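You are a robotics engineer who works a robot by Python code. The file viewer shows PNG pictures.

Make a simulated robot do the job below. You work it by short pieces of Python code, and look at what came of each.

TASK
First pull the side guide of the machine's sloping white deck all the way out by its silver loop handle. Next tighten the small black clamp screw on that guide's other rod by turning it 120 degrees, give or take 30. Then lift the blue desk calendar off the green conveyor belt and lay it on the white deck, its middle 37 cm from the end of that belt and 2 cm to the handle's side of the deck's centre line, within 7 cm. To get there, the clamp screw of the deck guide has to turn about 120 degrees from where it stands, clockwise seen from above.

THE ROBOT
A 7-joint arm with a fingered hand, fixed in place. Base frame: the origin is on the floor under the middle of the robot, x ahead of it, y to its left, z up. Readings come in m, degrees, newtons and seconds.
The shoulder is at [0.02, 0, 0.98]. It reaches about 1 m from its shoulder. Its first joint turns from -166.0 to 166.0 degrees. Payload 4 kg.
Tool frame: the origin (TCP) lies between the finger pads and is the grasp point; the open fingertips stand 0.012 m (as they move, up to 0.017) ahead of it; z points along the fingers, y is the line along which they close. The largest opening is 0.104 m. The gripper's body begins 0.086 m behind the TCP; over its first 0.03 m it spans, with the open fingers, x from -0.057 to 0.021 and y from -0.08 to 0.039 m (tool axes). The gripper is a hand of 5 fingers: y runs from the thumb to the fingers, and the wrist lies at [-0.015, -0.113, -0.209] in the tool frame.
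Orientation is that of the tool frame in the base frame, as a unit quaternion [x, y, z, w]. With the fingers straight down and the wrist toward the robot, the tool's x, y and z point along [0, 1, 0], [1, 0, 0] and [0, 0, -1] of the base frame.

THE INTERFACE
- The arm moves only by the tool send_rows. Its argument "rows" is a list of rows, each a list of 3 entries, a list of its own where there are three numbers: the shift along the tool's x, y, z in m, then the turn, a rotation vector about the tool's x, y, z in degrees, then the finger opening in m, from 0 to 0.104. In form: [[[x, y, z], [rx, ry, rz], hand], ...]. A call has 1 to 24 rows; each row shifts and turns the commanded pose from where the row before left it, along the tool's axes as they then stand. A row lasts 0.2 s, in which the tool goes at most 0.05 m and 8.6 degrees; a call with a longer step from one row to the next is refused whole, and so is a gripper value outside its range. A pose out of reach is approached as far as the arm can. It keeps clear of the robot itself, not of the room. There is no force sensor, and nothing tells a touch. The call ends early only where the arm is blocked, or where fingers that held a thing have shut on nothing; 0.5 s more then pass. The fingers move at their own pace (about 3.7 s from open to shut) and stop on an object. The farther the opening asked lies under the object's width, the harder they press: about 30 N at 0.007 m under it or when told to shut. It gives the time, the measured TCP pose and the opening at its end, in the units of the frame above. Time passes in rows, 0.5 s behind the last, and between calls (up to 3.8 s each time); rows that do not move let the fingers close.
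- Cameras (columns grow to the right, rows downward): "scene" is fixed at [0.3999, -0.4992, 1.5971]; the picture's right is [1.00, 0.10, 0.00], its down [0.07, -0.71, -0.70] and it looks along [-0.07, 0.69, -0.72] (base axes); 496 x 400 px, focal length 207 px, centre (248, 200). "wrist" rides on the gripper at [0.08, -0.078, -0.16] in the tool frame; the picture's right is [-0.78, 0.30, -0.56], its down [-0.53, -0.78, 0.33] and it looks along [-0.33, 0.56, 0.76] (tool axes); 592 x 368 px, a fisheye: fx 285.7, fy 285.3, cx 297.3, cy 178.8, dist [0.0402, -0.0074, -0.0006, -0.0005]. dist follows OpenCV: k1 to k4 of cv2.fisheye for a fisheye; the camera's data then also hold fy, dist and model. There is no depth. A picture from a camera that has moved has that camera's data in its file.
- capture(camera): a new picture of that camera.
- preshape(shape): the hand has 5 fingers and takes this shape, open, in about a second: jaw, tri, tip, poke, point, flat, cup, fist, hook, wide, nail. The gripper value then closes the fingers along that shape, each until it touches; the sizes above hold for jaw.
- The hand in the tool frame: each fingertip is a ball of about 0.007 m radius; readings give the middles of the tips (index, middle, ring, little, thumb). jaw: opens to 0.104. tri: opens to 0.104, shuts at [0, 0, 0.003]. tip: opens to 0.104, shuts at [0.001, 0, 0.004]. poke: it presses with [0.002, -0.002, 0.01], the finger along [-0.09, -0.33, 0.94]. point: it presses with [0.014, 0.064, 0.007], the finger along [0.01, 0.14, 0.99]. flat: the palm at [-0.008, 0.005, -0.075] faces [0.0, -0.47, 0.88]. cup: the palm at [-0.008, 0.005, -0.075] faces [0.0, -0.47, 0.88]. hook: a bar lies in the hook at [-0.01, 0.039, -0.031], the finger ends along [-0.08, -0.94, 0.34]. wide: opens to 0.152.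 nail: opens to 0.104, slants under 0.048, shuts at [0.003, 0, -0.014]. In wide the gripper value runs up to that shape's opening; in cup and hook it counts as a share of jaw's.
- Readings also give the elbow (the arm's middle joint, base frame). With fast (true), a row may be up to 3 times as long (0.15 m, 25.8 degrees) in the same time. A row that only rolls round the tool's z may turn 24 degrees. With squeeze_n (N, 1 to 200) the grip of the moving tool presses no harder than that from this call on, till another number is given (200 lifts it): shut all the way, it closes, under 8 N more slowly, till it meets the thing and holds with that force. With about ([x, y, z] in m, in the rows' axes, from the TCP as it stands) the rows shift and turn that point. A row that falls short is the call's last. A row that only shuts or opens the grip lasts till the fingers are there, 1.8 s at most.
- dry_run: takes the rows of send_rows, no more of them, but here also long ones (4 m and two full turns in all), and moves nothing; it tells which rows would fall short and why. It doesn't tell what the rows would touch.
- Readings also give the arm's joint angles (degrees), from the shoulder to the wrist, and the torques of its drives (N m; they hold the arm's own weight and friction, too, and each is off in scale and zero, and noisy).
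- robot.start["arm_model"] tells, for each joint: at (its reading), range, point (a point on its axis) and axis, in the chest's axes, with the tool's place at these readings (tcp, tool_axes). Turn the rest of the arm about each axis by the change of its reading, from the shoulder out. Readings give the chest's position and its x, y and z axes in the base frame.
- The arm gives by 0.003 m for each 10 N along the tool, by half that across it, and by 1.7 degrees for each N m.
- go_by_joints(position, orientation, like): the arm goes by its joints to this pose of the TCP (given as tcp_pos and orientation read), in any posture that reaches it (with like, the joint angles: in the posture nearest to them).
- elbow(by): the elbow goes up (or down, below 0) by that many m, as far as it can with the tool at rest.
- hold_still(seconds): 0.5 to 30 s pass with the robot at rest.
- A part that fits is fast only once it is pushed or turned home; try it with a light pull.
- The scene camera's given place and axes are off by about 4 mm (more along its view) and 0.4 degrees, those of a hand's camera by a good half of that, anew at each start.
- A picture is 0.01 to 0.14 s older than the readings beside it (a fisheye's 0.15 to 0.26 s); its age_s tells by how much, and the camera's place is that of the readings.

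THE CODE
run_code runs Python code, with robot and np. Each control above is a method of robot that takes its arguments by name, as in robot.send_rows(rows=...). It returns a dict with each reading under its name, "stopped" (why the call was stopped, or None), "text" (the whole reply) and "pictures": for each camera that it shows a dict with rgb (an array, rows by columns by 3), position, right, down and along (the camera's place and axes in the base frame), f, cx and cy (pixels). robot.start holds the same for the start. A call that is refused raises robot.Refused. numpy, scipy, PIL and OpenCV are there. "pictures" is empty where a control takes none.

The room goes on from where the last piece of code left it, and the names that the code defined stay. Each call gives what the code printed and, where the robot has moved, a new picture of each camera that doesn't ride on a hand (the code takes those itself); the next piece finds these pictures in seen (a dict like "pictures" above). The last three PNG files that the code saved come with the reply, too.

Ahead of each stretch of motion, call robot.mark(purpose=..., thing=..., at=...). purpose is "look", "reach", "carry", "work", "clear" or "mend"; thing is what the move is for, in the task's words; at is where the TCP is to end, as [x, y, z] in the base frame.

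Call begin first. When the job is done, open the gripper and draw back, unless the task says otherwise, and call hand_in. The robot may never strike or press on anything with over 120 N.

Request:
begin()

```text
The code runs in /workdir/runs/start0.
t: 0.0
tcp_pos: [0.4424, 0.0816, 1.1978]
orientation: [0.707, 0.708, 0.0, 0.0]
finger_gap: 0.1037
shape: jaw
fingertips: [[0.0056, 0.0581, 0.0033], [-0.0111, 0.0589, 0.0044], [-0.0284, 0.059, 0.0002], [-0.0427, 0.0566, -0.0193], [-0.0003, -0.0584, 0.0024]]
joint angles: [2.0, -9.4, 11.7, 91.5, -4.8, 61.4, 11.1]
joint torques: [0.14, -6.09, 0.0, -9.2, -0.14, -0.83, 0.01]
elbow: [-0.0435, 0.0, 1.3548]
chest position: [-0.0007, 0.0001, 0.9805]
chest axes: [[1.0, 0.0, 0.0], [0.0, 1.0, 0.0], [0.0, 0.0, 1.0]]
at 0 s; pictures: scene
```

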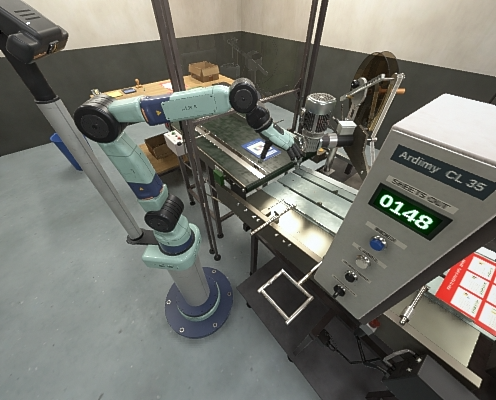

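```python
from PIL import Image
import cv2, json
def save(p,name,s=2,box=None):
    im=Image.fromarray(p['rgb'])
    if box: im=im.crop(box)
    im=im.resize((int(im.width*s),int(im.height*s)),Image.LANCZOS); im.save(name)
print({k:v for k,v in robot.start.items() if k not in('pictures','text')})
sc=robot.capture(camera='scene'); S0=sc['pictures']['scene']
wr=robot.capture(camera='wrist'); W0=wr['pictures']['wrist']
print({k:v for k,v in S0.items() if k!='rgb'});print({k:v for k,v in W0.items() if k!='rgb'})
save(S0,'s.png',3); save(S0,'s2.png',6,(180,100,380,340)); save(W0,'w.png',2.5)
```

```text
{'stopped': None, 't': 0.0, 'tcp_pos': [0.4424, 0.0816, 1.1978], 'orientation': [0.707, 0.708, 0.0, 0.0], 'finger_gap': 0.1037, 'shape': 'jaw', 'fingertips': [[0.0056, 0.0581, 0.0033], [-0.0111, 0.0589, 0.0044], [-0.0284, 0.059, 0.0002], [-0.0427, 0.0566, -0.0193], [-0.0003, -0.0584, 0.0024]], 'joint angles': [2.0, -9.4, 11.7, 91.5, -4.8, 61.4, 11.1], 'joint torques': [0.14, -6.09, 0.0, -9.2, -0.14, -0.83, 0.01], 'elbow': [-0.0435, 0.0, 1.3548], 'chest position': [-0.0007, 0.0001, 0.9805], 'chest axes': [[1.0, 0.0, 0.0], [0.0, 1.0, 0.0], [0.0, 0.0, 1.0]], 'arm_model': {'at': [1.99, -9.44, 11.7, 91.45, -4.79, 61.36, 11.1], 'range': [[-164.0, 164.0], [-84.0, 118.0], [-147.0, 147.0], [2.0, 152.0], [-164.0, 164.0], [-115.0, 115.0], [-172.0, 172.0]], 'point': [[0.02, 0.0, -0.19], [0.02, 0.0, 0.0], [0.0013, 0.0007, 0.1125], [-0.0423, 0.0022, 0.3749], [0.0765, 0.0227, 0.3913], [0.3287, 0.0663, 0.4263], [0.3709, 0.0663, 0.3704]], 'axis': [[0.0, 0.0, -1.0], [0.0348, 0.9994, 0.0], [-0.1638, 0.0057, 0.9865], [-0.1658, 0.9856, -0.0332], [0.9763, 0.1689, 0.1355], [-0.1537, 0.9813, -0.1157], [0.6018, 0.0, -0.7987]], 'slides': [False, False, False, False, False, False, False], 'tcp': [0.4422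, 0.0813, 0.2171], 'tool_axes': [[0.0001, 1.0, 0.0001], [1.0, -0.0001, -0.0001], [-0.0001, 0.0001, -1.0]]}}
{'position': array([ 0.3999, -0.4992,  1.5971]), 'right': array([0.9953, 0.0971, 0.    ]), 'down': array([ 0.0697, -0.7146, -0.696 ]), 'along': array([-0.0676,  0.6928, -0.718 ]), 'f': 207.0, 'cx': 248.0, 'cy': 200.0, 'age_s': 0.122}
{'position': array([0.3654, 0.1617, 1.3557]), 'right': array([ 0.2961, -0.777 ,  0.5555]), 'down': array([-0.777 , -0.5342, -0.333 ]), 'along': array([ 0.5554, -0.3331, -0.7619]), 'f': 285.7, 'cx': 297.3, 'cy': 178.8, 'fy': 285.3, 'dist': array([ 0.0402, -0.0074, -0.0006, -0.0005]), 'model': 'fisheye', 'age_s': 0.172}
at 0 s; pictures: s.png, s2.png, w.png
```

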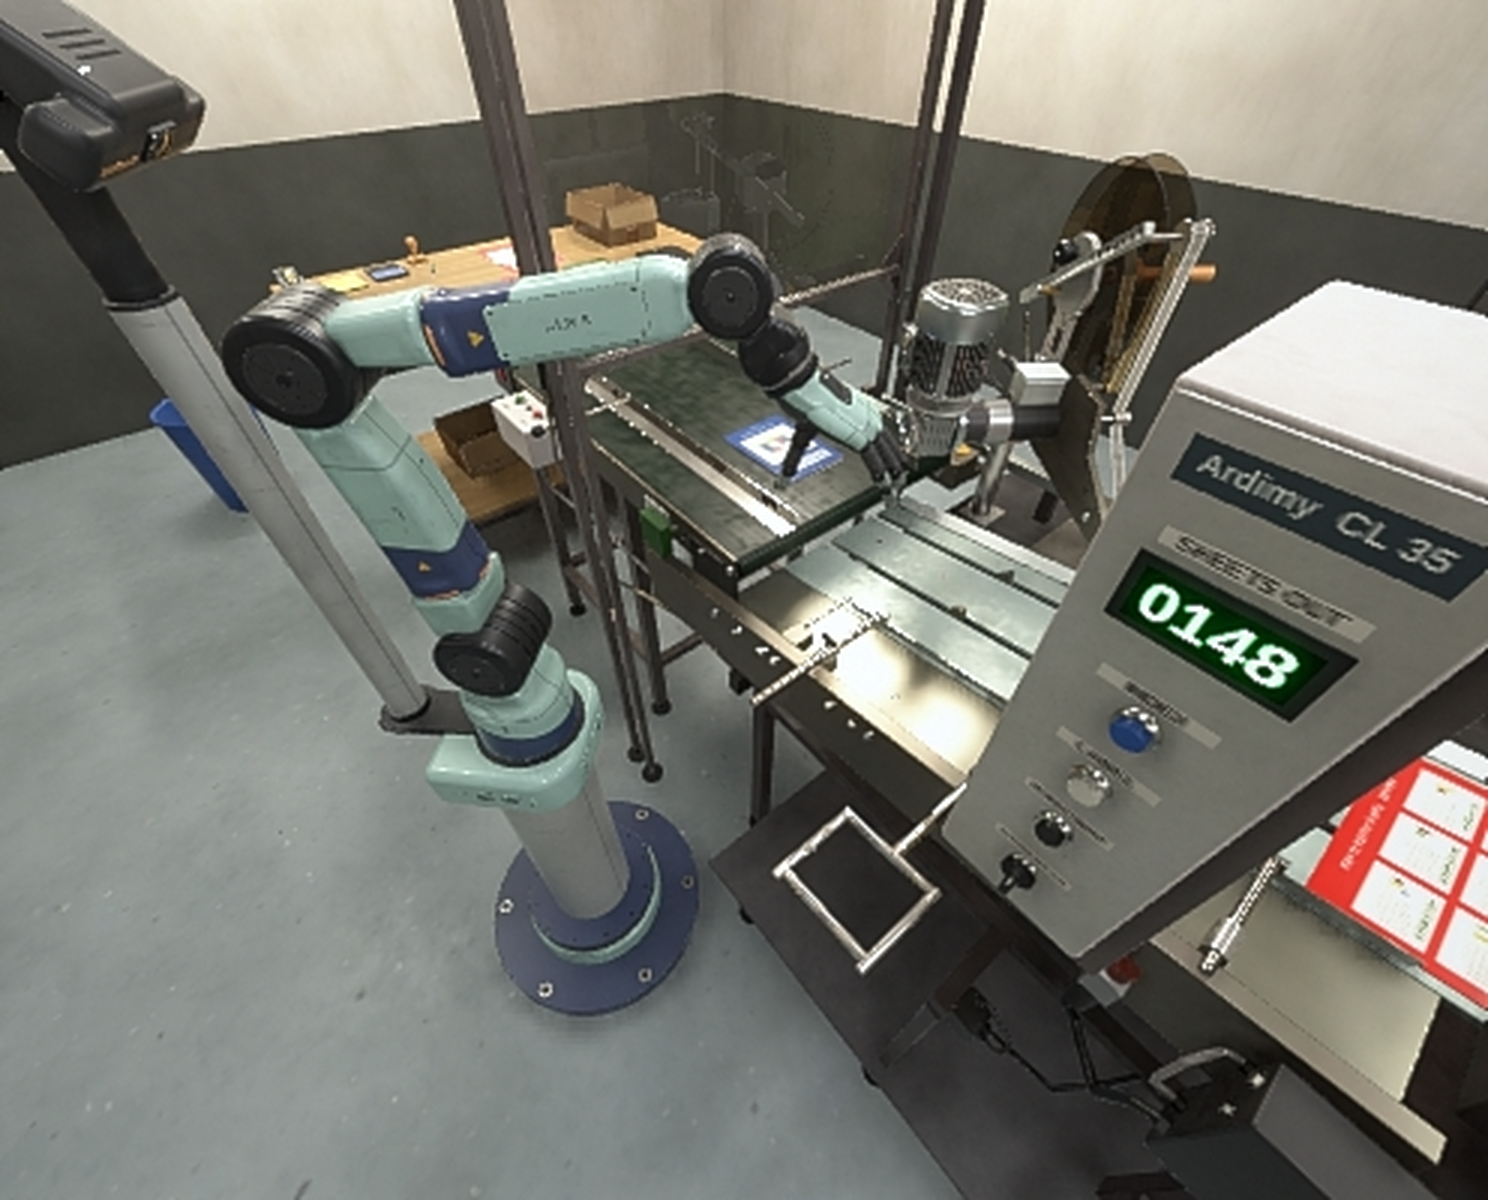

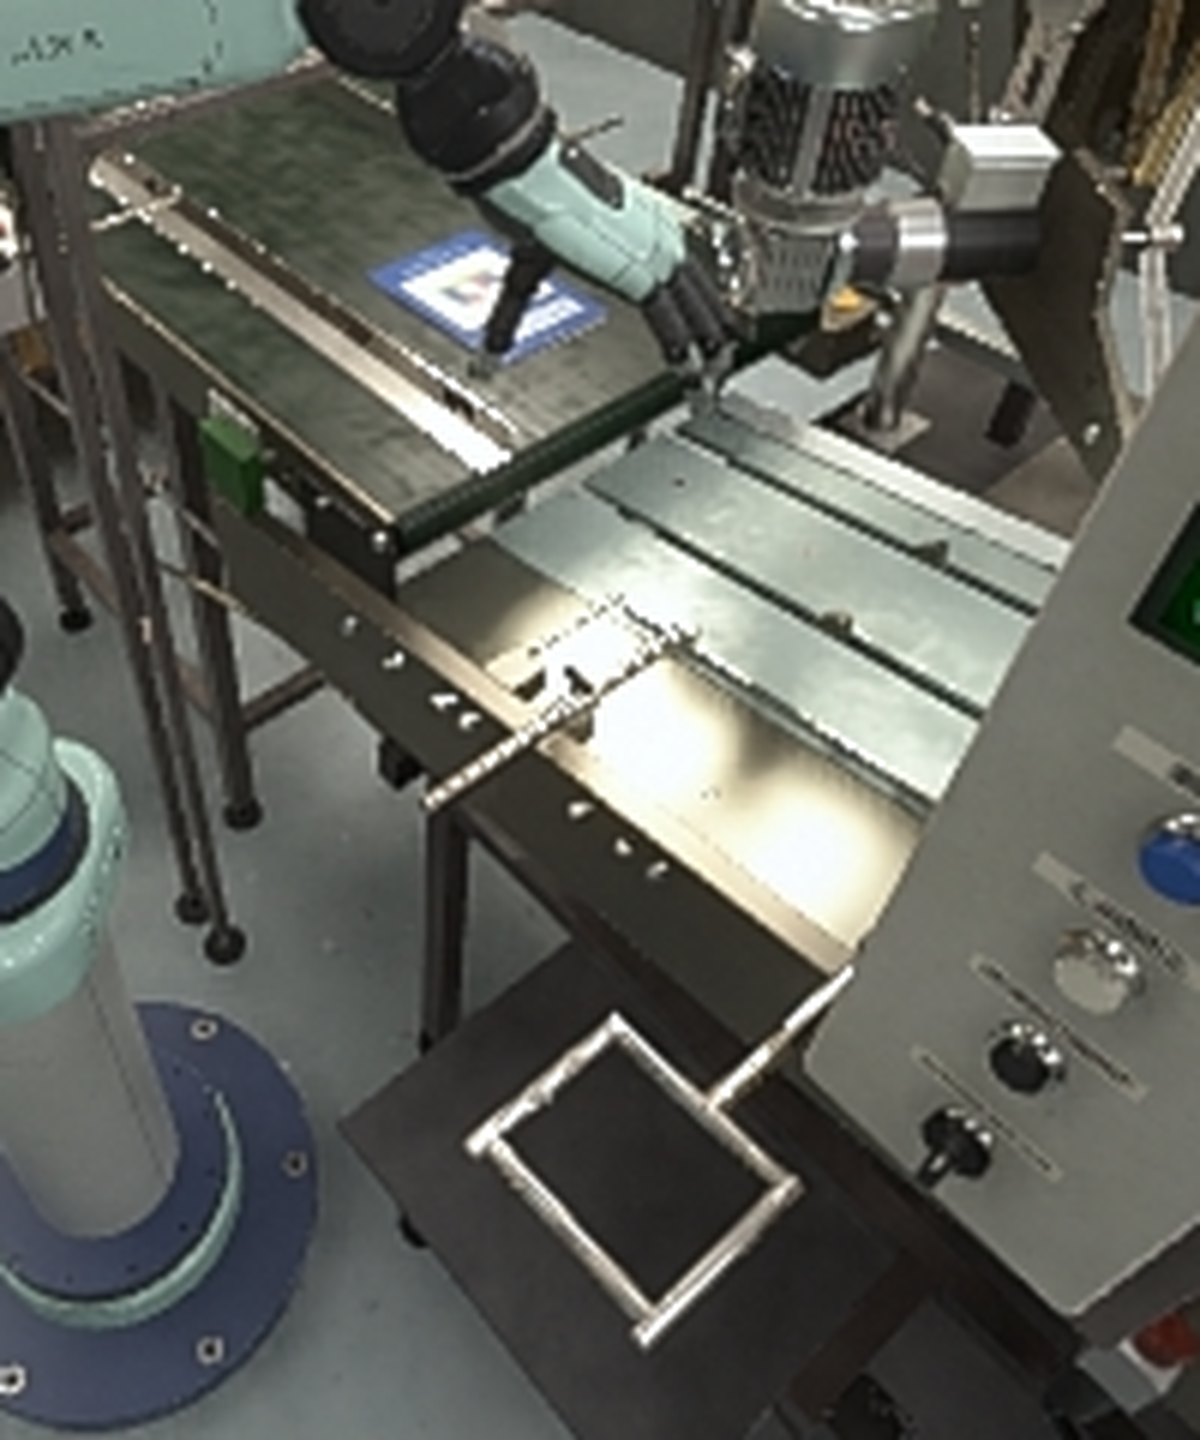

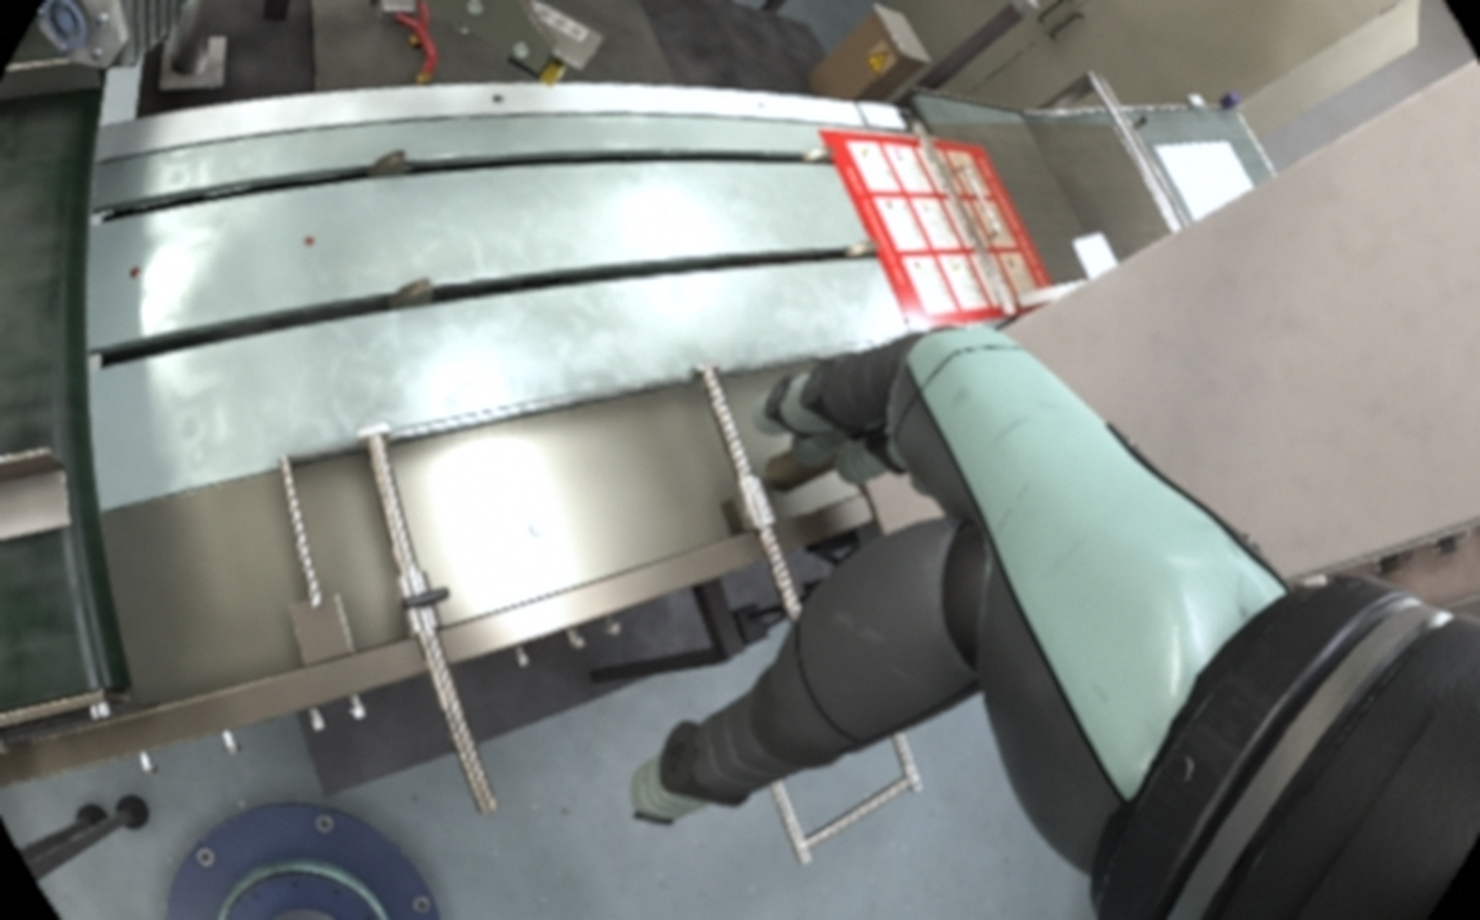

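```python
from PIL import ImageDraw
from scipy.spatial.transform import Rotation as Rot
def ray(p,u,v):
    if p.get('model')=='fisheye':
        K=np.array([[p['f'],0,p['cx']],[0,p['fy'],p['cy']],[0,0,1.]])
        x=(u-p['cx'])/p['f'];y=(v-p['cy'])/p['fy'];td=np.hypot(x,y);t=td;k=p['dist']
        for _ in range(20): t=td/(1+k[0]*t**2+k[1]*t**4+k[2]*t**6+k[3]*t**8)
        d=np.array([np.sin(t)*x/td,np.sin(t)*y/td,np.cos(t)])
    else:
        d=np.array([(u-p['cx'])/p['f'],(v-p['cy'])/p['f'],1.])
    d=d[0]*p['right']+d[1]*p['down']+d[2]*p['along']
    return np.array(p['position']),d/np.linalg.norm(d)
def proj(p,X):
    X=np.atleast_2d(np.array(X,float))-p['position']
    x,y,z=X@p['right'],X@p['down'],X@p['along']
    if p.get('model')=='fisheye':
        r=np.hypot(x,y)+1e-12;t=np.arctan2(r,z);k=p['dist'];td=t*(1+k[0]*t**2+k[1]*t**4+k[2]*t**6+k[3]*t**8)
        return np.c_[p['cx']+p['f']*td*x/r,p['cy']+p['fy']*td*y/r].squeeze()
    return np.c_[p['cx']+p['f']*x/z,p['cy']+p['f']*y/z].squeeze()
def tri(*obs):
    A=np.zeros((3,3));b=np.zeros(3);R=[]
    for p,u,v in obs:
        o,d=ray(p,u,v);M=np.eye(3)-np.outer(d,d);A+=M;b+=M@o;R.append((o,M))
    X=np.linalg.solve(A,b)
    return X.round(4),[round(float(np.linalg.norm(M@(X-o))),4) for o,M in R]
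def onz(p,u,v,z):
    o,d=ray(p,u,v);return o+d*(z-o[2])/d[2]
def zoom(p,name,box,s=8,step=10,pts=None,gam=1):
    a=p['rgb']
    if gam!=1: a=(255*(a/255.)**gam).astype(np.uint8)
    im=Image.fromarray(a).crop(box);im=im.resize((int(im.width*s),int(im.height*s)),Image.BICUBIC);d=ImageDraw.Draw(im)
    for u in range((box[0]//step+1)*step,box[2],step):
        X=(u-box[0]+.5)*s;d.line([X,0,X,8],fill='yellow');d.text((X+2,8),str(u),fill='yellow')
        for v in range((box[1]//step+1)*step,box[3],step):
            Y=(v-box[1]+.5)*s;d.ellipse([X-1,Y-1,X+1,Y+1],fill='cyan')
    for v in range((box[1]//step+1)*step,box[3],step):
        Y=(v-box[1]+.5)*s;d.line([0,Y,8,Y],fill='yellow');d.text((10,Y-5),str(v),fill='yellow')
    if pts is not None:
        for q in np.atleast_2d(proj(p,pts)):
            X=(q[0]-box[0]+.5)*s;Y=(q[1]-box[1]+.5)*s;d.ellipse([X-3,Y-3,X+3,Y+3],outline='red')
    im.save(name)
zoom(S0,'a.png',(235,185,335,335),8)
zoom(W0,'b.png',(100,150,230,340),6)
zoom(W0,'c.png',(260,130,390,360),5)
```

```text
at 0 s; pictures: a.png, b.png, c.png
```

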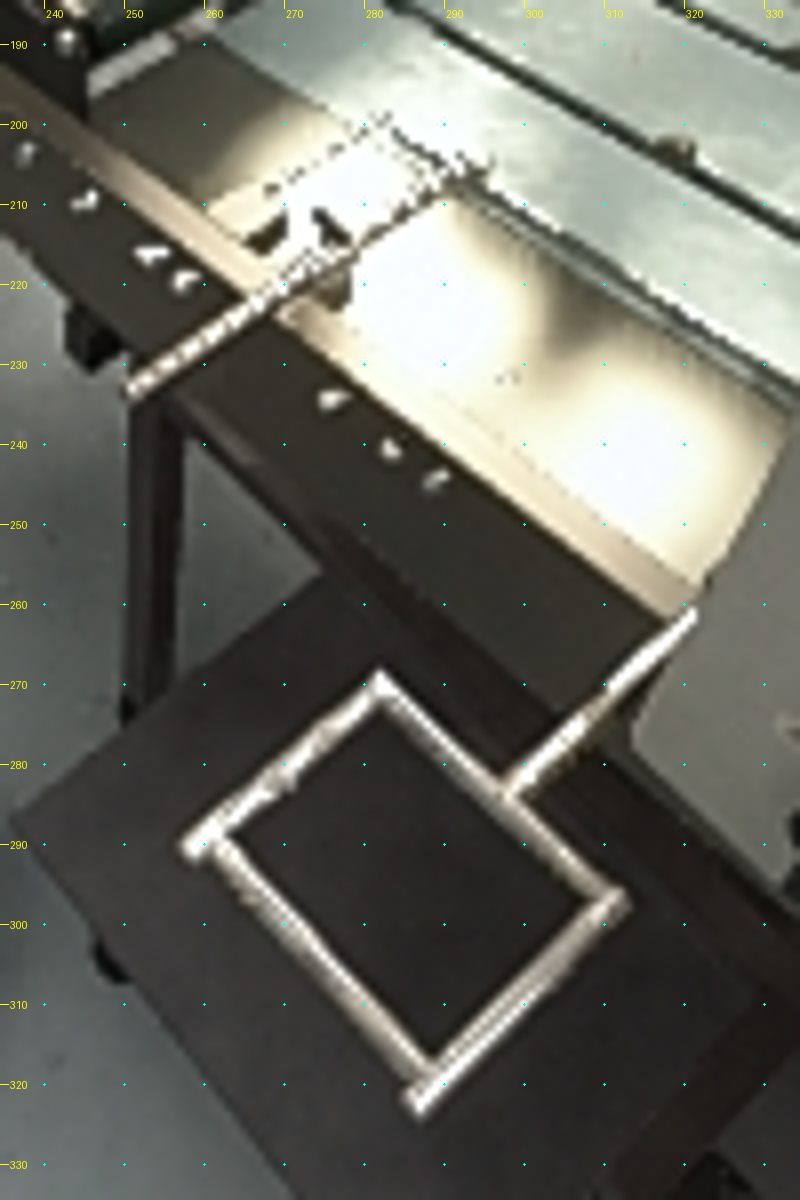

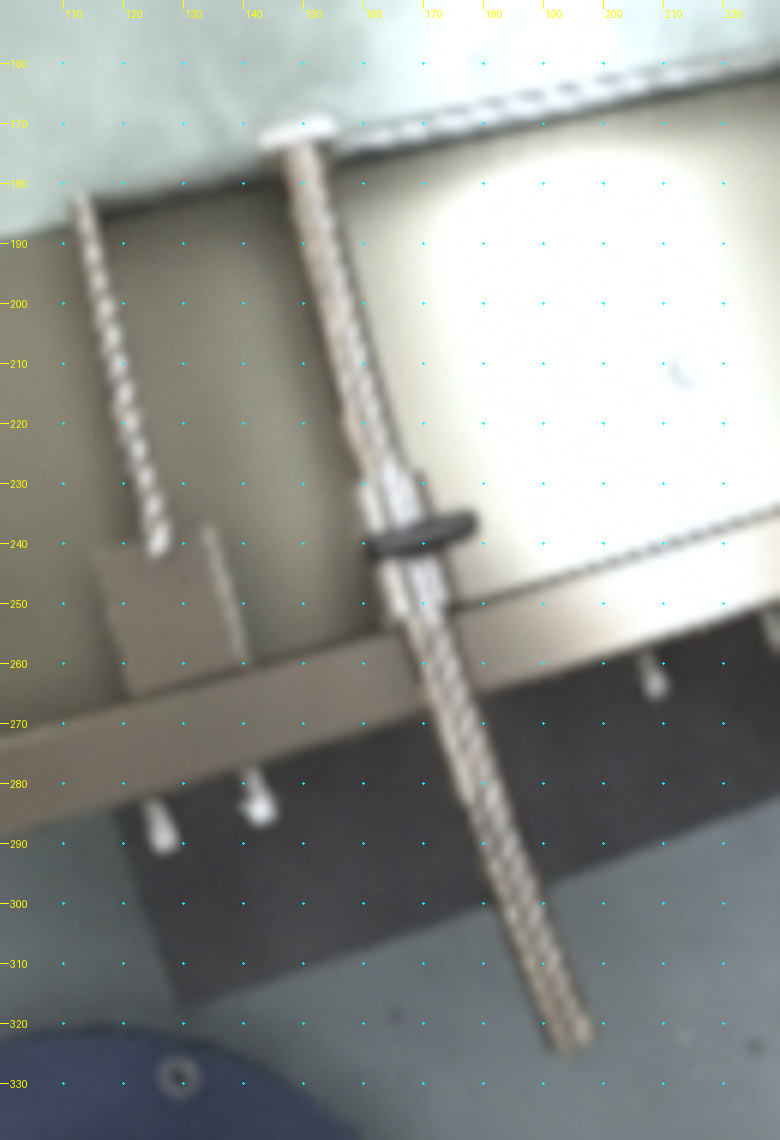

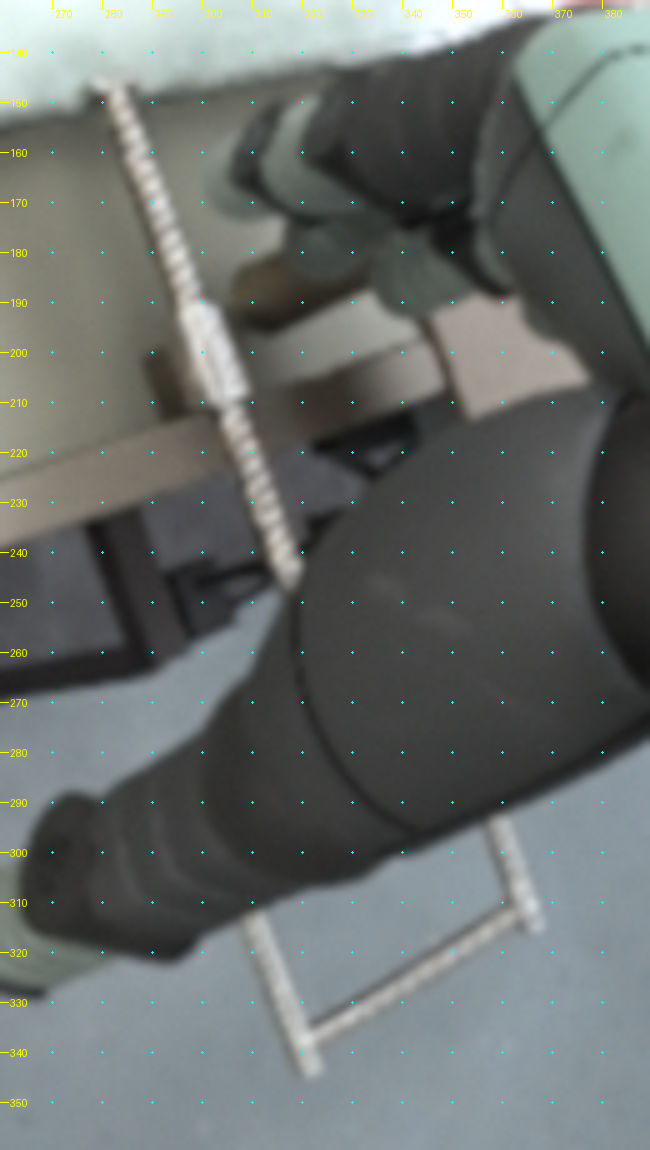

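```python
P={}
for n,s,w in [('hA',(260.7,288.3),(320.3,338.3)),('hB',(289,319.5),(364.5,311)),('hAend',(257.7,290.7),(322.3,344.5)),('hBend',(286,323),(366.5,315.3)),('rodend',(250.5,233.5),(194.7,323.5)),('screw',(275.7,212.7),(169.7,238.7)),('rodin',(292.5,206),(149.5,172)),('lug',(319,203.3),(411/2.5,292/2.5)),('bolt',(275,234.5),(208.6,264)),('bolt2',(257,219.7),(142.7,284.5)),('bolt3',(252.6,216.5),(126.6,289.5))]:
    P[n],e=tri((S0,*s),(W0,*w));print(n,P[n],e)
zoom(S0,'a.png',(225,120,365,220),8)
zoom(W0,'b.png',(0,20,200,220),6)
zoom(W0,'c.png',(220,20,420,160),6)
```

```text
hA [ 0.4173 -0.2198  0.8775] [0.0009, 0.0009]
hB [ 0.5067 -0.3105  0.8915] [0.0001, 0.0001]
hAend [ 0.407  -0.229   0.8779] [0.0003, 0.0003]
hBend [ 0.4984 -0.3206  0.8908] [0.0008, 0.0008]
rodend [0.3603 0.0222 0.8482] [0.0004, 0.0004]
screw [0.4669 0.127  0.8778] [0.001, 0.001]
rodin [0.5584 0.2176 0.8369] [0.0058, 0.0058]
lug [0.694  0.265  0.8177] [0.0002, 0.0002]
bolt [0.4694 0.0387 0.8327] [0.0019, 0.0019]
bolt2 [0.3826 0.1282 0.8149] [0.0003, 0.0003]
bolt3 [0.3602 0.1494 0.8108] [0.0009, 0.0009]
at 0 s; pictures: a.png, b.png, c.png
```

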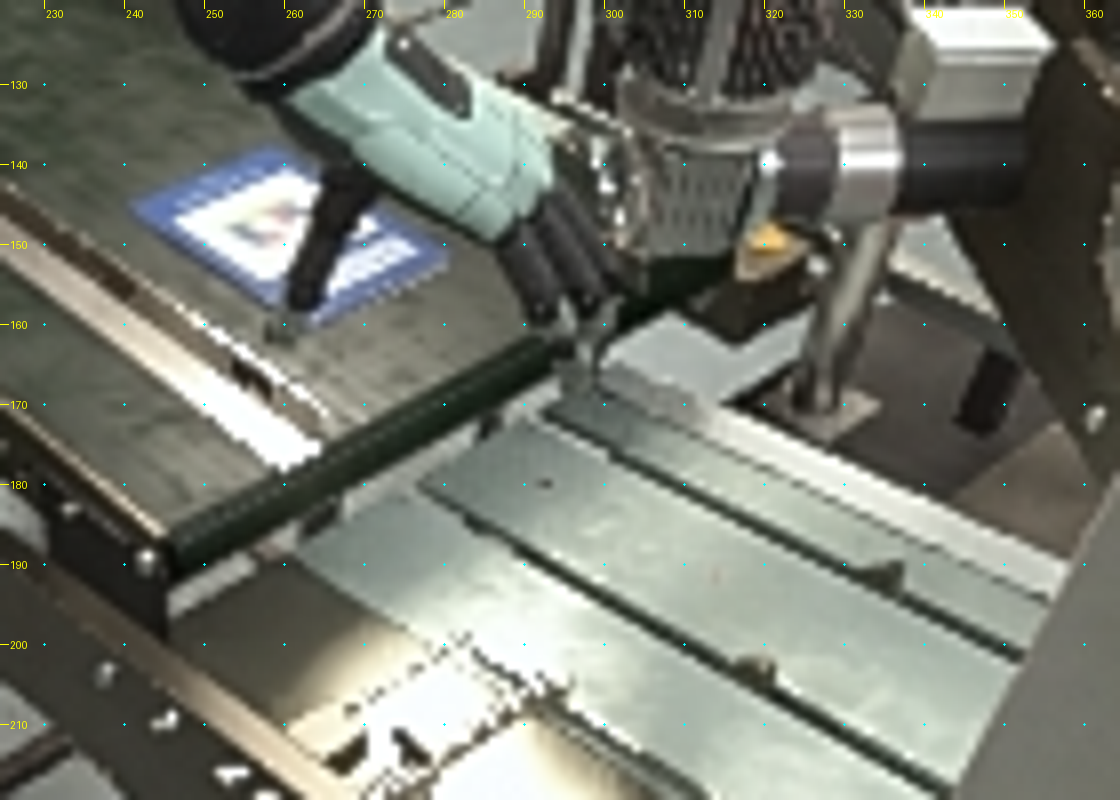

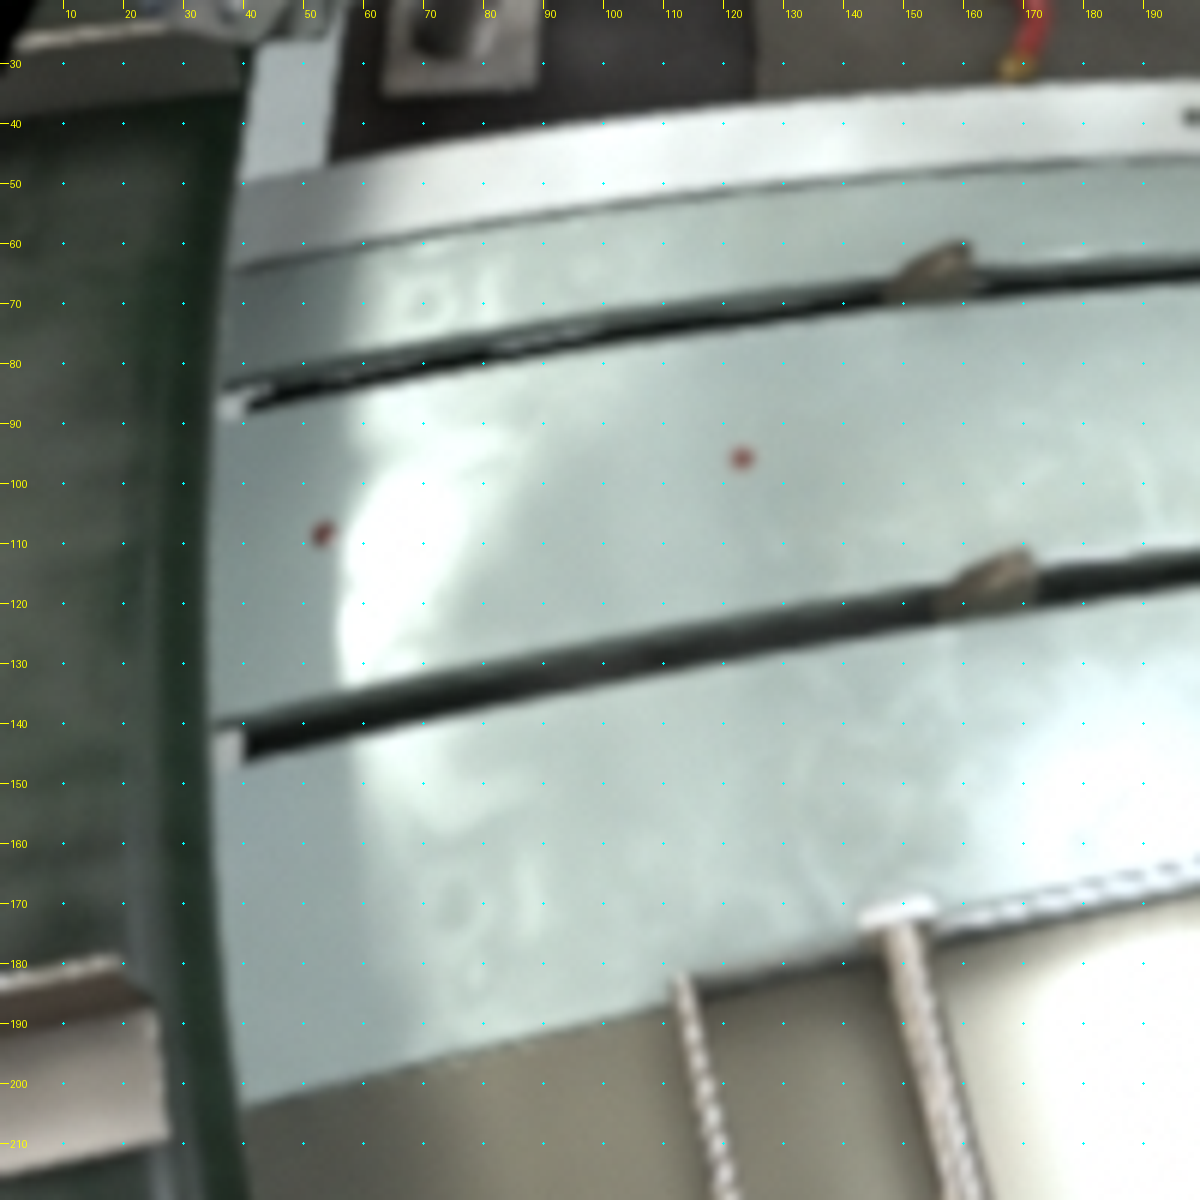

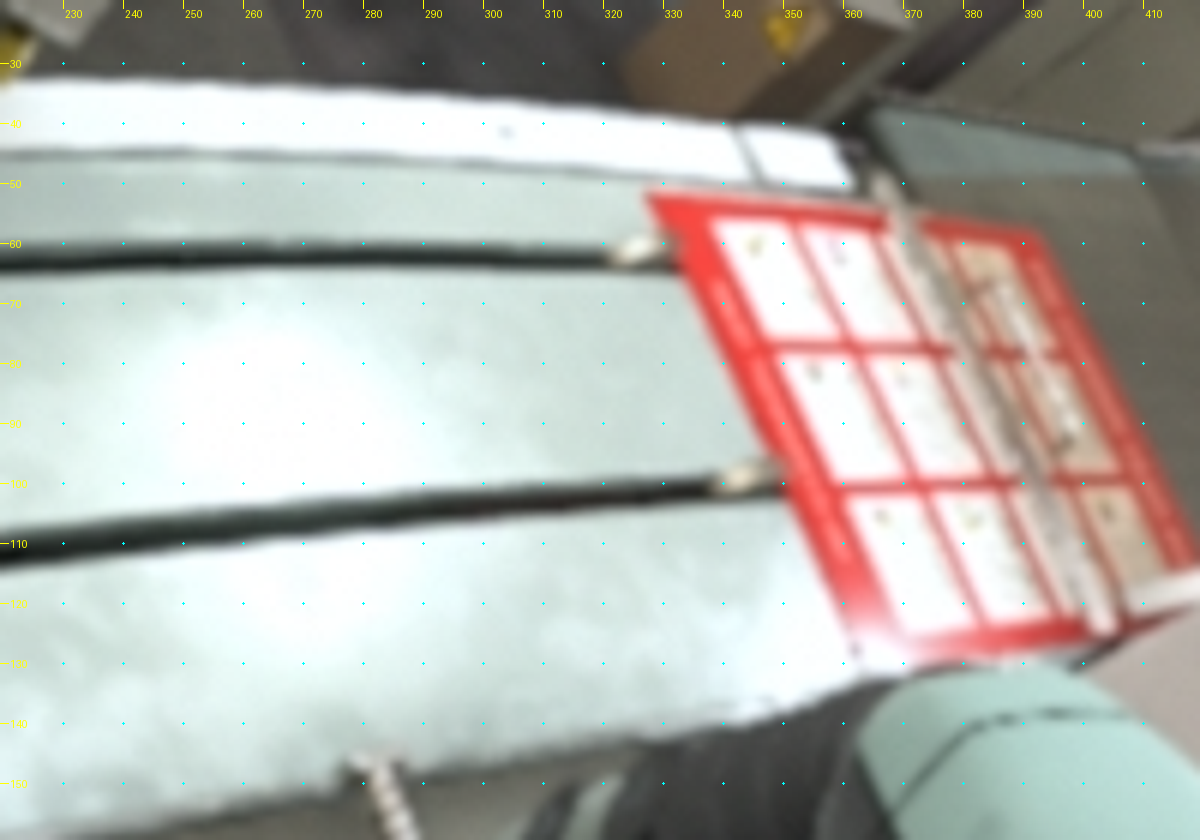

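```python
for n,s,w in [('dot1',(292.7,179.8),(53.2,108.4)),('dot2',(313.8,191.3),(123,95.8)),('lug2',(335.5,191.5),(156,65)),('lug1',(319,203.3),(165,116.5)),('slot1',(276.8,180),(39.8,143.5)),('slot2',(292.5,171),(40,86)),('rail',(260,178.5),(27.5,209)),('beltbolt',(243,189),(99/2.5,709/2.5)),('thinrod',(282.5,200),(113,183))]:
    P[n],e=tri((S0,*s),(W0,*w));print(n,P[n],e)
zoom(W0,'a.png',(0,170,130,330),6)
zoom(W0,'b.png',(330,0,592,270),4)
zoom(S0,'c.png',(300,80,496,340),5)
```

```text
dot1 [0.577  0.4844 0.7815] [0.0008, 0.0008]
dot2 [0.6853 0.3712 0.8033] [0.002, 0.002]
lug2 [0.796  0.3632 0.8185] [0.0006, 0.0006]
lug1 [0.694  0.2639 0.8192] [0.0008, 0.0008]
slot1 [0.4838 0.4298 0.821 ] [0.0077, 0.0077]
slot2 [0.5757 0.519  0.8251] [0.0062, 0.0062]
rail [0.381  0.3458 0.8909] [0.0002, 0.0002]
beltbolt [0.2982 0.2743 0.874 ] [0.0004, 0.0004]
thinrod [0.5086 0.2654 0.8241] [0.003, 0.003]
at 0 s; pictures: a.png, b.png, c.png
```

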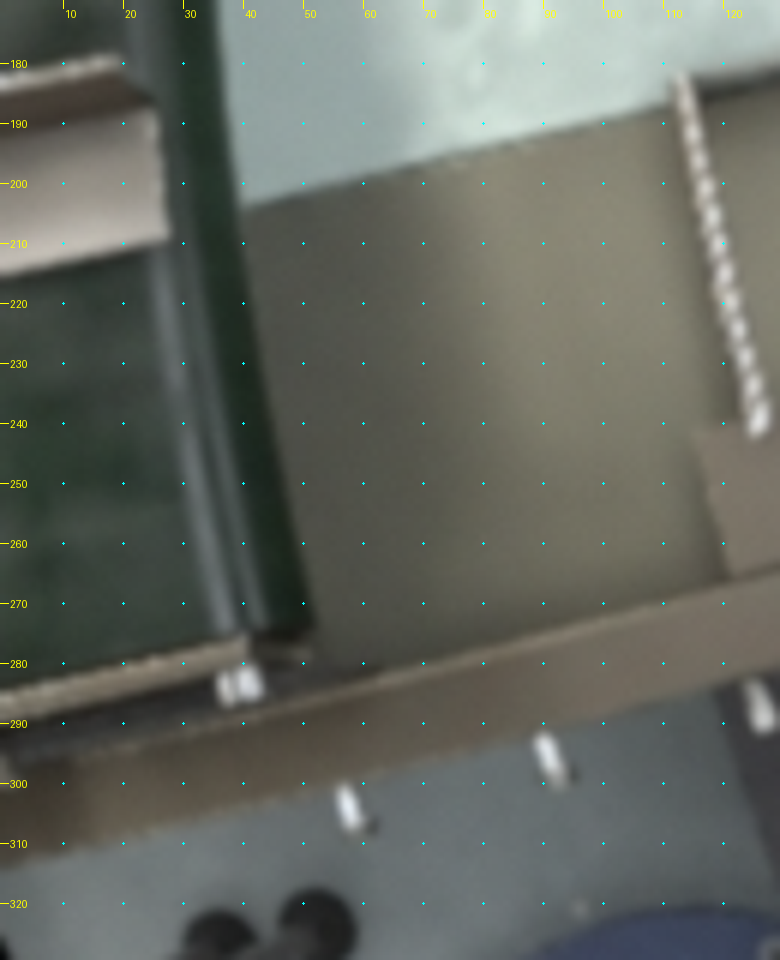

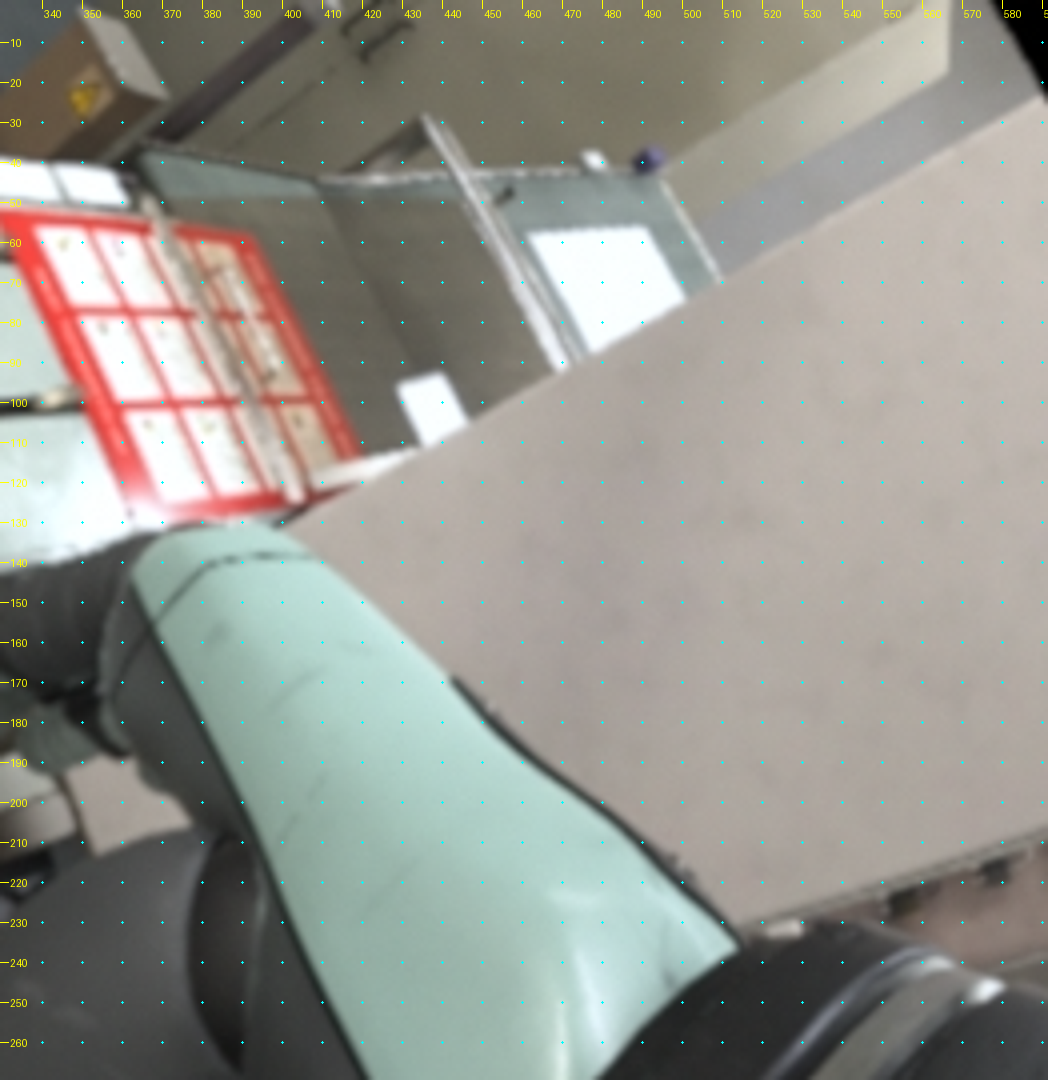

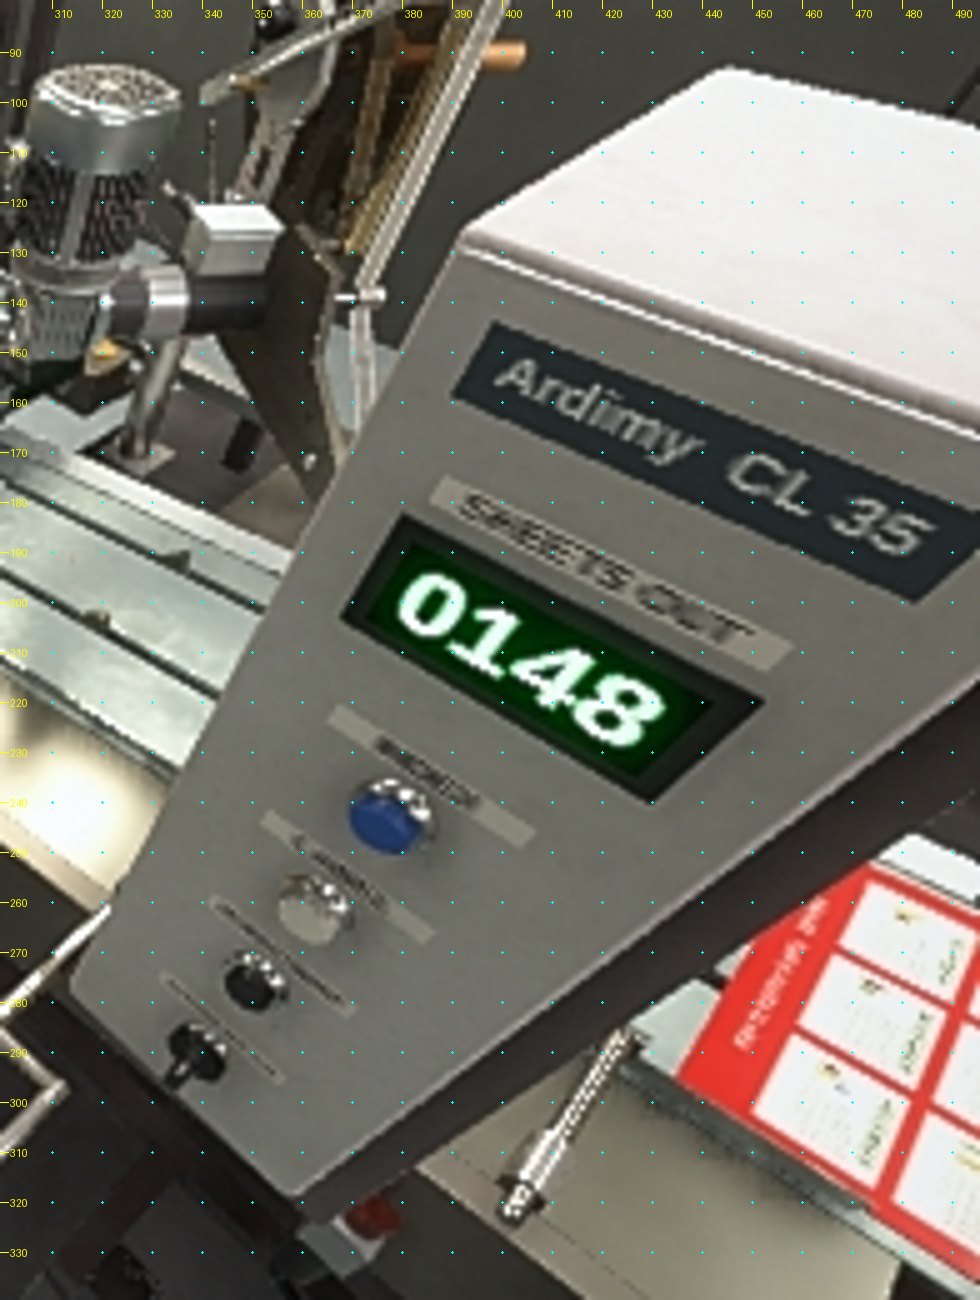

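```python
def az(p,u,v):
    o,d=ray(p,u,v);return o[:2],d[:2]/np.linalg.norm(d[:2]),d[2]/np.linalg.norm(d[:2])
for p,u,v in [(S0,391,128),(S0,313,277),(S0,358,318),(S0,496,215),(S0,445,93),(W0,512,231),(W0,592,207),(W0,352,213),(W0,345,193),(W0,400,132),(W0,588,24)]:
    o,d,s=az(p,u,v);print(u,v,np.degrees(np.arctan2(d[1],d[0])).round(1),s.round(3))
def vert(a,b):
    o1,d1,s1=az(*a);o2,d2,s2=az(*b);t=np.linalg.solve(np.c_[d1,-d2],o2-o1);return (o1+t[0]*d1).round(3),round(a[0]['position'][2]+s1*t[0],3),round(b[0]['position'][2]+s2*t[1],3)
print(vert((S0,391,128),(W0,592,207)),vert((S0,313,277),(W0,352,213)),vert((S0,445,93),(W0,588,24)))
ang=np.radians(-45.5)
A=np.array([np.cos(ang),np.sin(ang),0]);B=np.array([-np.sin(ang),np.cos(ang),0]);Z=np.array([0,0,1.])
M=np.array([A,B,Z])
for n in P: print(n,(M@P[n]).round(4))
```

```text
391 128 59.4 -0.406
313 277 59.4 -1.837
358 318 33.9 -1.846
496 215 33.8 -0.565
445 93 53.8 -0.251
512 231 -60.7 -0.243
592 207 -61.0 0.031
352 213 -46.6 -0.92
345 193 -40.9 -0.914
400 132 -33.7 -0.515
588 24 -33.6 0.251
(array([ 0.571, -0.21 ]), np.float64(1.46), np.float64(1.369)) (array([ 0.627, -0.116]), np.float64(0.778), np.float64(1.005)) (array([ 0.714, -0.07 ]), np.float64(1.464), np.float64(1.461))
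hA [0.4493 0.1436 0.8775]
hB [0.5766 0.1438 0.8915]
hAend [0.4486 0.1298 0.8779]
hBend [0.578  0.1308 0.8908]
rodend [0.2367 0.2725 0.8482]
screw [0.2367 0.422  0.8778]
rodin [0.2362 0.5508 0.8369]
lug [0.2974 0.6807 0.8177]
bolt [0.3014 0.3619 0.8327]
bolt2 [0.1767 0.3627 0.8149]
bolt3 [0.1459 0.3616 0.8108]
dot1 [0.0589 0.7511 0.7815]
dot2 [0.2156 0.749  0.8033]
lug2 [0.2989 0.8223 0.8185]
lug1 [0.2982 0.68   0.8192]
slot1 [0.0325 0.6463 0.821 ]
slot2 [0.0333 0.7744 0.8251]
rail [0.0204 0.5141 0.8909]
beltbolt [0.0134 0.405  0.874 ]
thinrod [0.1672 0.5488 0.8241]
at 0 s; pictures: none, as the robot has not moved
```

```python
for u,v in [(240.5,145.5),(258,137.5),(281,151),(263.5,160.5)]:
    X=onz(S0,u,v,0.897);print(X.round(3),(M@X).round(3))
for (u,v,z) in [(282,269.7,.8775),(311.5,297,.8915),(298,283.7,.8845),(321,261.5,.8845)]:
    print((M@onz(S0,u,v,z)).round(4))
def mf(a,b,z): return M.T@np.array([a,b,z])
from scipy.spatial.transform import Slerp
from scipy.interpolate import CubicSpline
CMD={'p':np.array(robot.start['tcp_pos']),'R':Rot.from_quat(robot.start['orientation'])}
def frame(y,z):
    z=np.array(z,float);z/=np.linalg.norm(z);y=np.array(y,float);y=y-z*(y@z);y/=np.linalg.norm(y);return Rot.from_matrix(np.c_[np.cross(y,z),y,z])
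def torows(poses,p=None,R=None):
    p=CMD['p'] if p is None else p;R=CMD['R'] if R is None else R;rows=[]
    for q,Q,g in poses:
        rows.append([R.inv().apply(q-p).tolist(),(R.inv()*Q).as_rotvec(degrees=True).tolist(),float(g)]);p,R=q,Q
    return rows
def bez(ctrl,R1,g,vmax=0.04,wmax=7.5,p0=None,R0=None,n=None,rs=(0,1)):
    p0=CMD['p'] if p0 is None else p0;R0=CMD['R'] if R0 is None else R0
    C=np.array([p0]+list(ctrl));sl=Slerp([0,1],Rot.concatenate([R0,R1]))
    def pt(t):
        c=C.copy()
        while len(c)>1:c=c[:-1]*(1-t)+c[1:]*t
        return c[0]
    for N in range(n or 1,200):
        w=np.minimum(1,np.minimum(np.arange(N)+.8,N-np.arange(N)-.2)/2.5);ts=np.cumsum(w)/w.sum()
        poses=[(pt(t),sl(float(np.clip((t-rs[0])/(rs[1]-rs[0]),0,1))),g) for t in ts]
        rows=torows(poses,p0,R0)
        if max(np.linalg.norm(r[0]) for r in rows)<=vmax and max(np.linalg.norm(r[1]) for r in rows)<=wmax: return poses
LAST=[None]
def show(r):
    p=np.array(r['tcp_pos']);e=(Rot.from_quat(r['orientation'])*CMD['R'].inv()).as_rotvec(degrees=True)
    print('t',r['t'],'stop',r['stopped'],'abz',(M@p).round(4),'err',(M@(p-CMD['p'])).round(4),'rerr',(M@e).round(1),'gap',r['finger_gap'],'tq',r['joint torques'])
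def run(poses,**k):
    for i in range(0,len(poses),24):
        ch=poses[i:i+24];r=robot.send_rows(rows=torows(ch),**k);CMD['p'],CMD['R']=ch[-1][0],ch[-1][1];LAST[0]=r;show(r)
        if r['stopped']: print(r['text']);break
    return r
s=np.radians(6.5);As=A*np.cos(s)+Z*np.sin(s);Ns=Z*np.cos(s)-A*np.sin(s)
Rh=frame(B,-Ns);Hg=mf(0.503,0.1437,0.8835)
poses=bez([mf(0.36,0.16,1.15),Hg+Ns*0.17,Hg+Ns*0.07],Rh,0.055)
print(len(poses));print(robot.dry_run(rows=torows(poses+[(Hg,Rh,0.05),(Hg-B*0.12,Rh,0.05)]))['text'])
```

```text
[0.24  0.65  0.897] [-0.295  0.627  0.897]
[0.344 0.76  0.897] [-0.301  0.778  0.897]
[0.494 0.611 0.897] [-0.089  0.781  0.897]
[0.392 0.501 0.897] [-0.083  0.631  0.897]
[0.4473 0.2476 0.8775]
[0.5775 0.2493 0.8915]
[0.5195 0.2511 0.8845]
[0.5177 0.3805 0.8845]
19
every row is in reach
fingertips at the last pose, as now bent (base frame): [[0.406, -0.298, 0.879], [0.419, -0.309, 0.88], [0.431, -0.321, 0.886], [0.438, -0.331, 0.907], [0.327, -0.384, 0.881]]
at 0 s; pictures: scene
```

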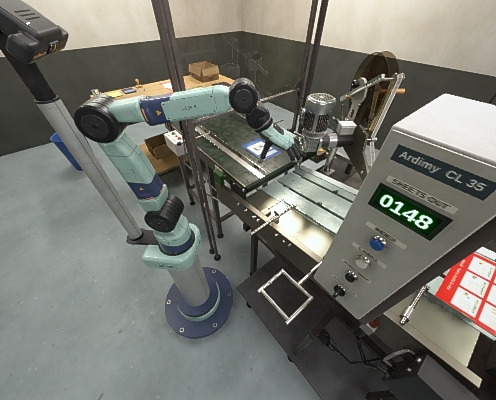

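```python
robot.mark(purpose='reach',thing='silver loop handle',at=Hg.tolist())
r=run(poses)
W1=robot.capture(camera='wrist')['pictures']['wrist'];S1=robot.capture(camera='scene')['pictures']['scene']
zoom(W1,'a.png',(0,0,592,368),2.5,step=50,pts=[P['hA'],P['hB'],P['hAend'],P['hBend'],P['screw'],P['rodend'],Hg])
zoom(S1,'b.png',(225,120,325,200),10)
zoom(S1,'c.png',(180,180,340,340),6)
print(r['fingertips'],r['joint angles'])
```

```text
t 4.5 stop None abz [0.4934 0.1433 0.9532] err [-0.0017 -0.0004  0.0001] rerr [ 0.1 -0.  -0.2] gap 0.0534 tq [-0.47, -15.87, -1.24, -7.17, 0.73, 0.23, 0.03]
[[0.0061, 0.0331, 0.0037], [-0.0108, 0.0344, 0.0032], [-0.0268, 0.0349, -0.0002], [-0.0426, 0.0386, -0.0117], [0.0001, -0.0353, 0.0029]] [19.8, 23.0, -30.4, 96.6, 53.5, 69.3, -117.0]
at 4 s; pictures: scene, a.png, b.png, c.png
```

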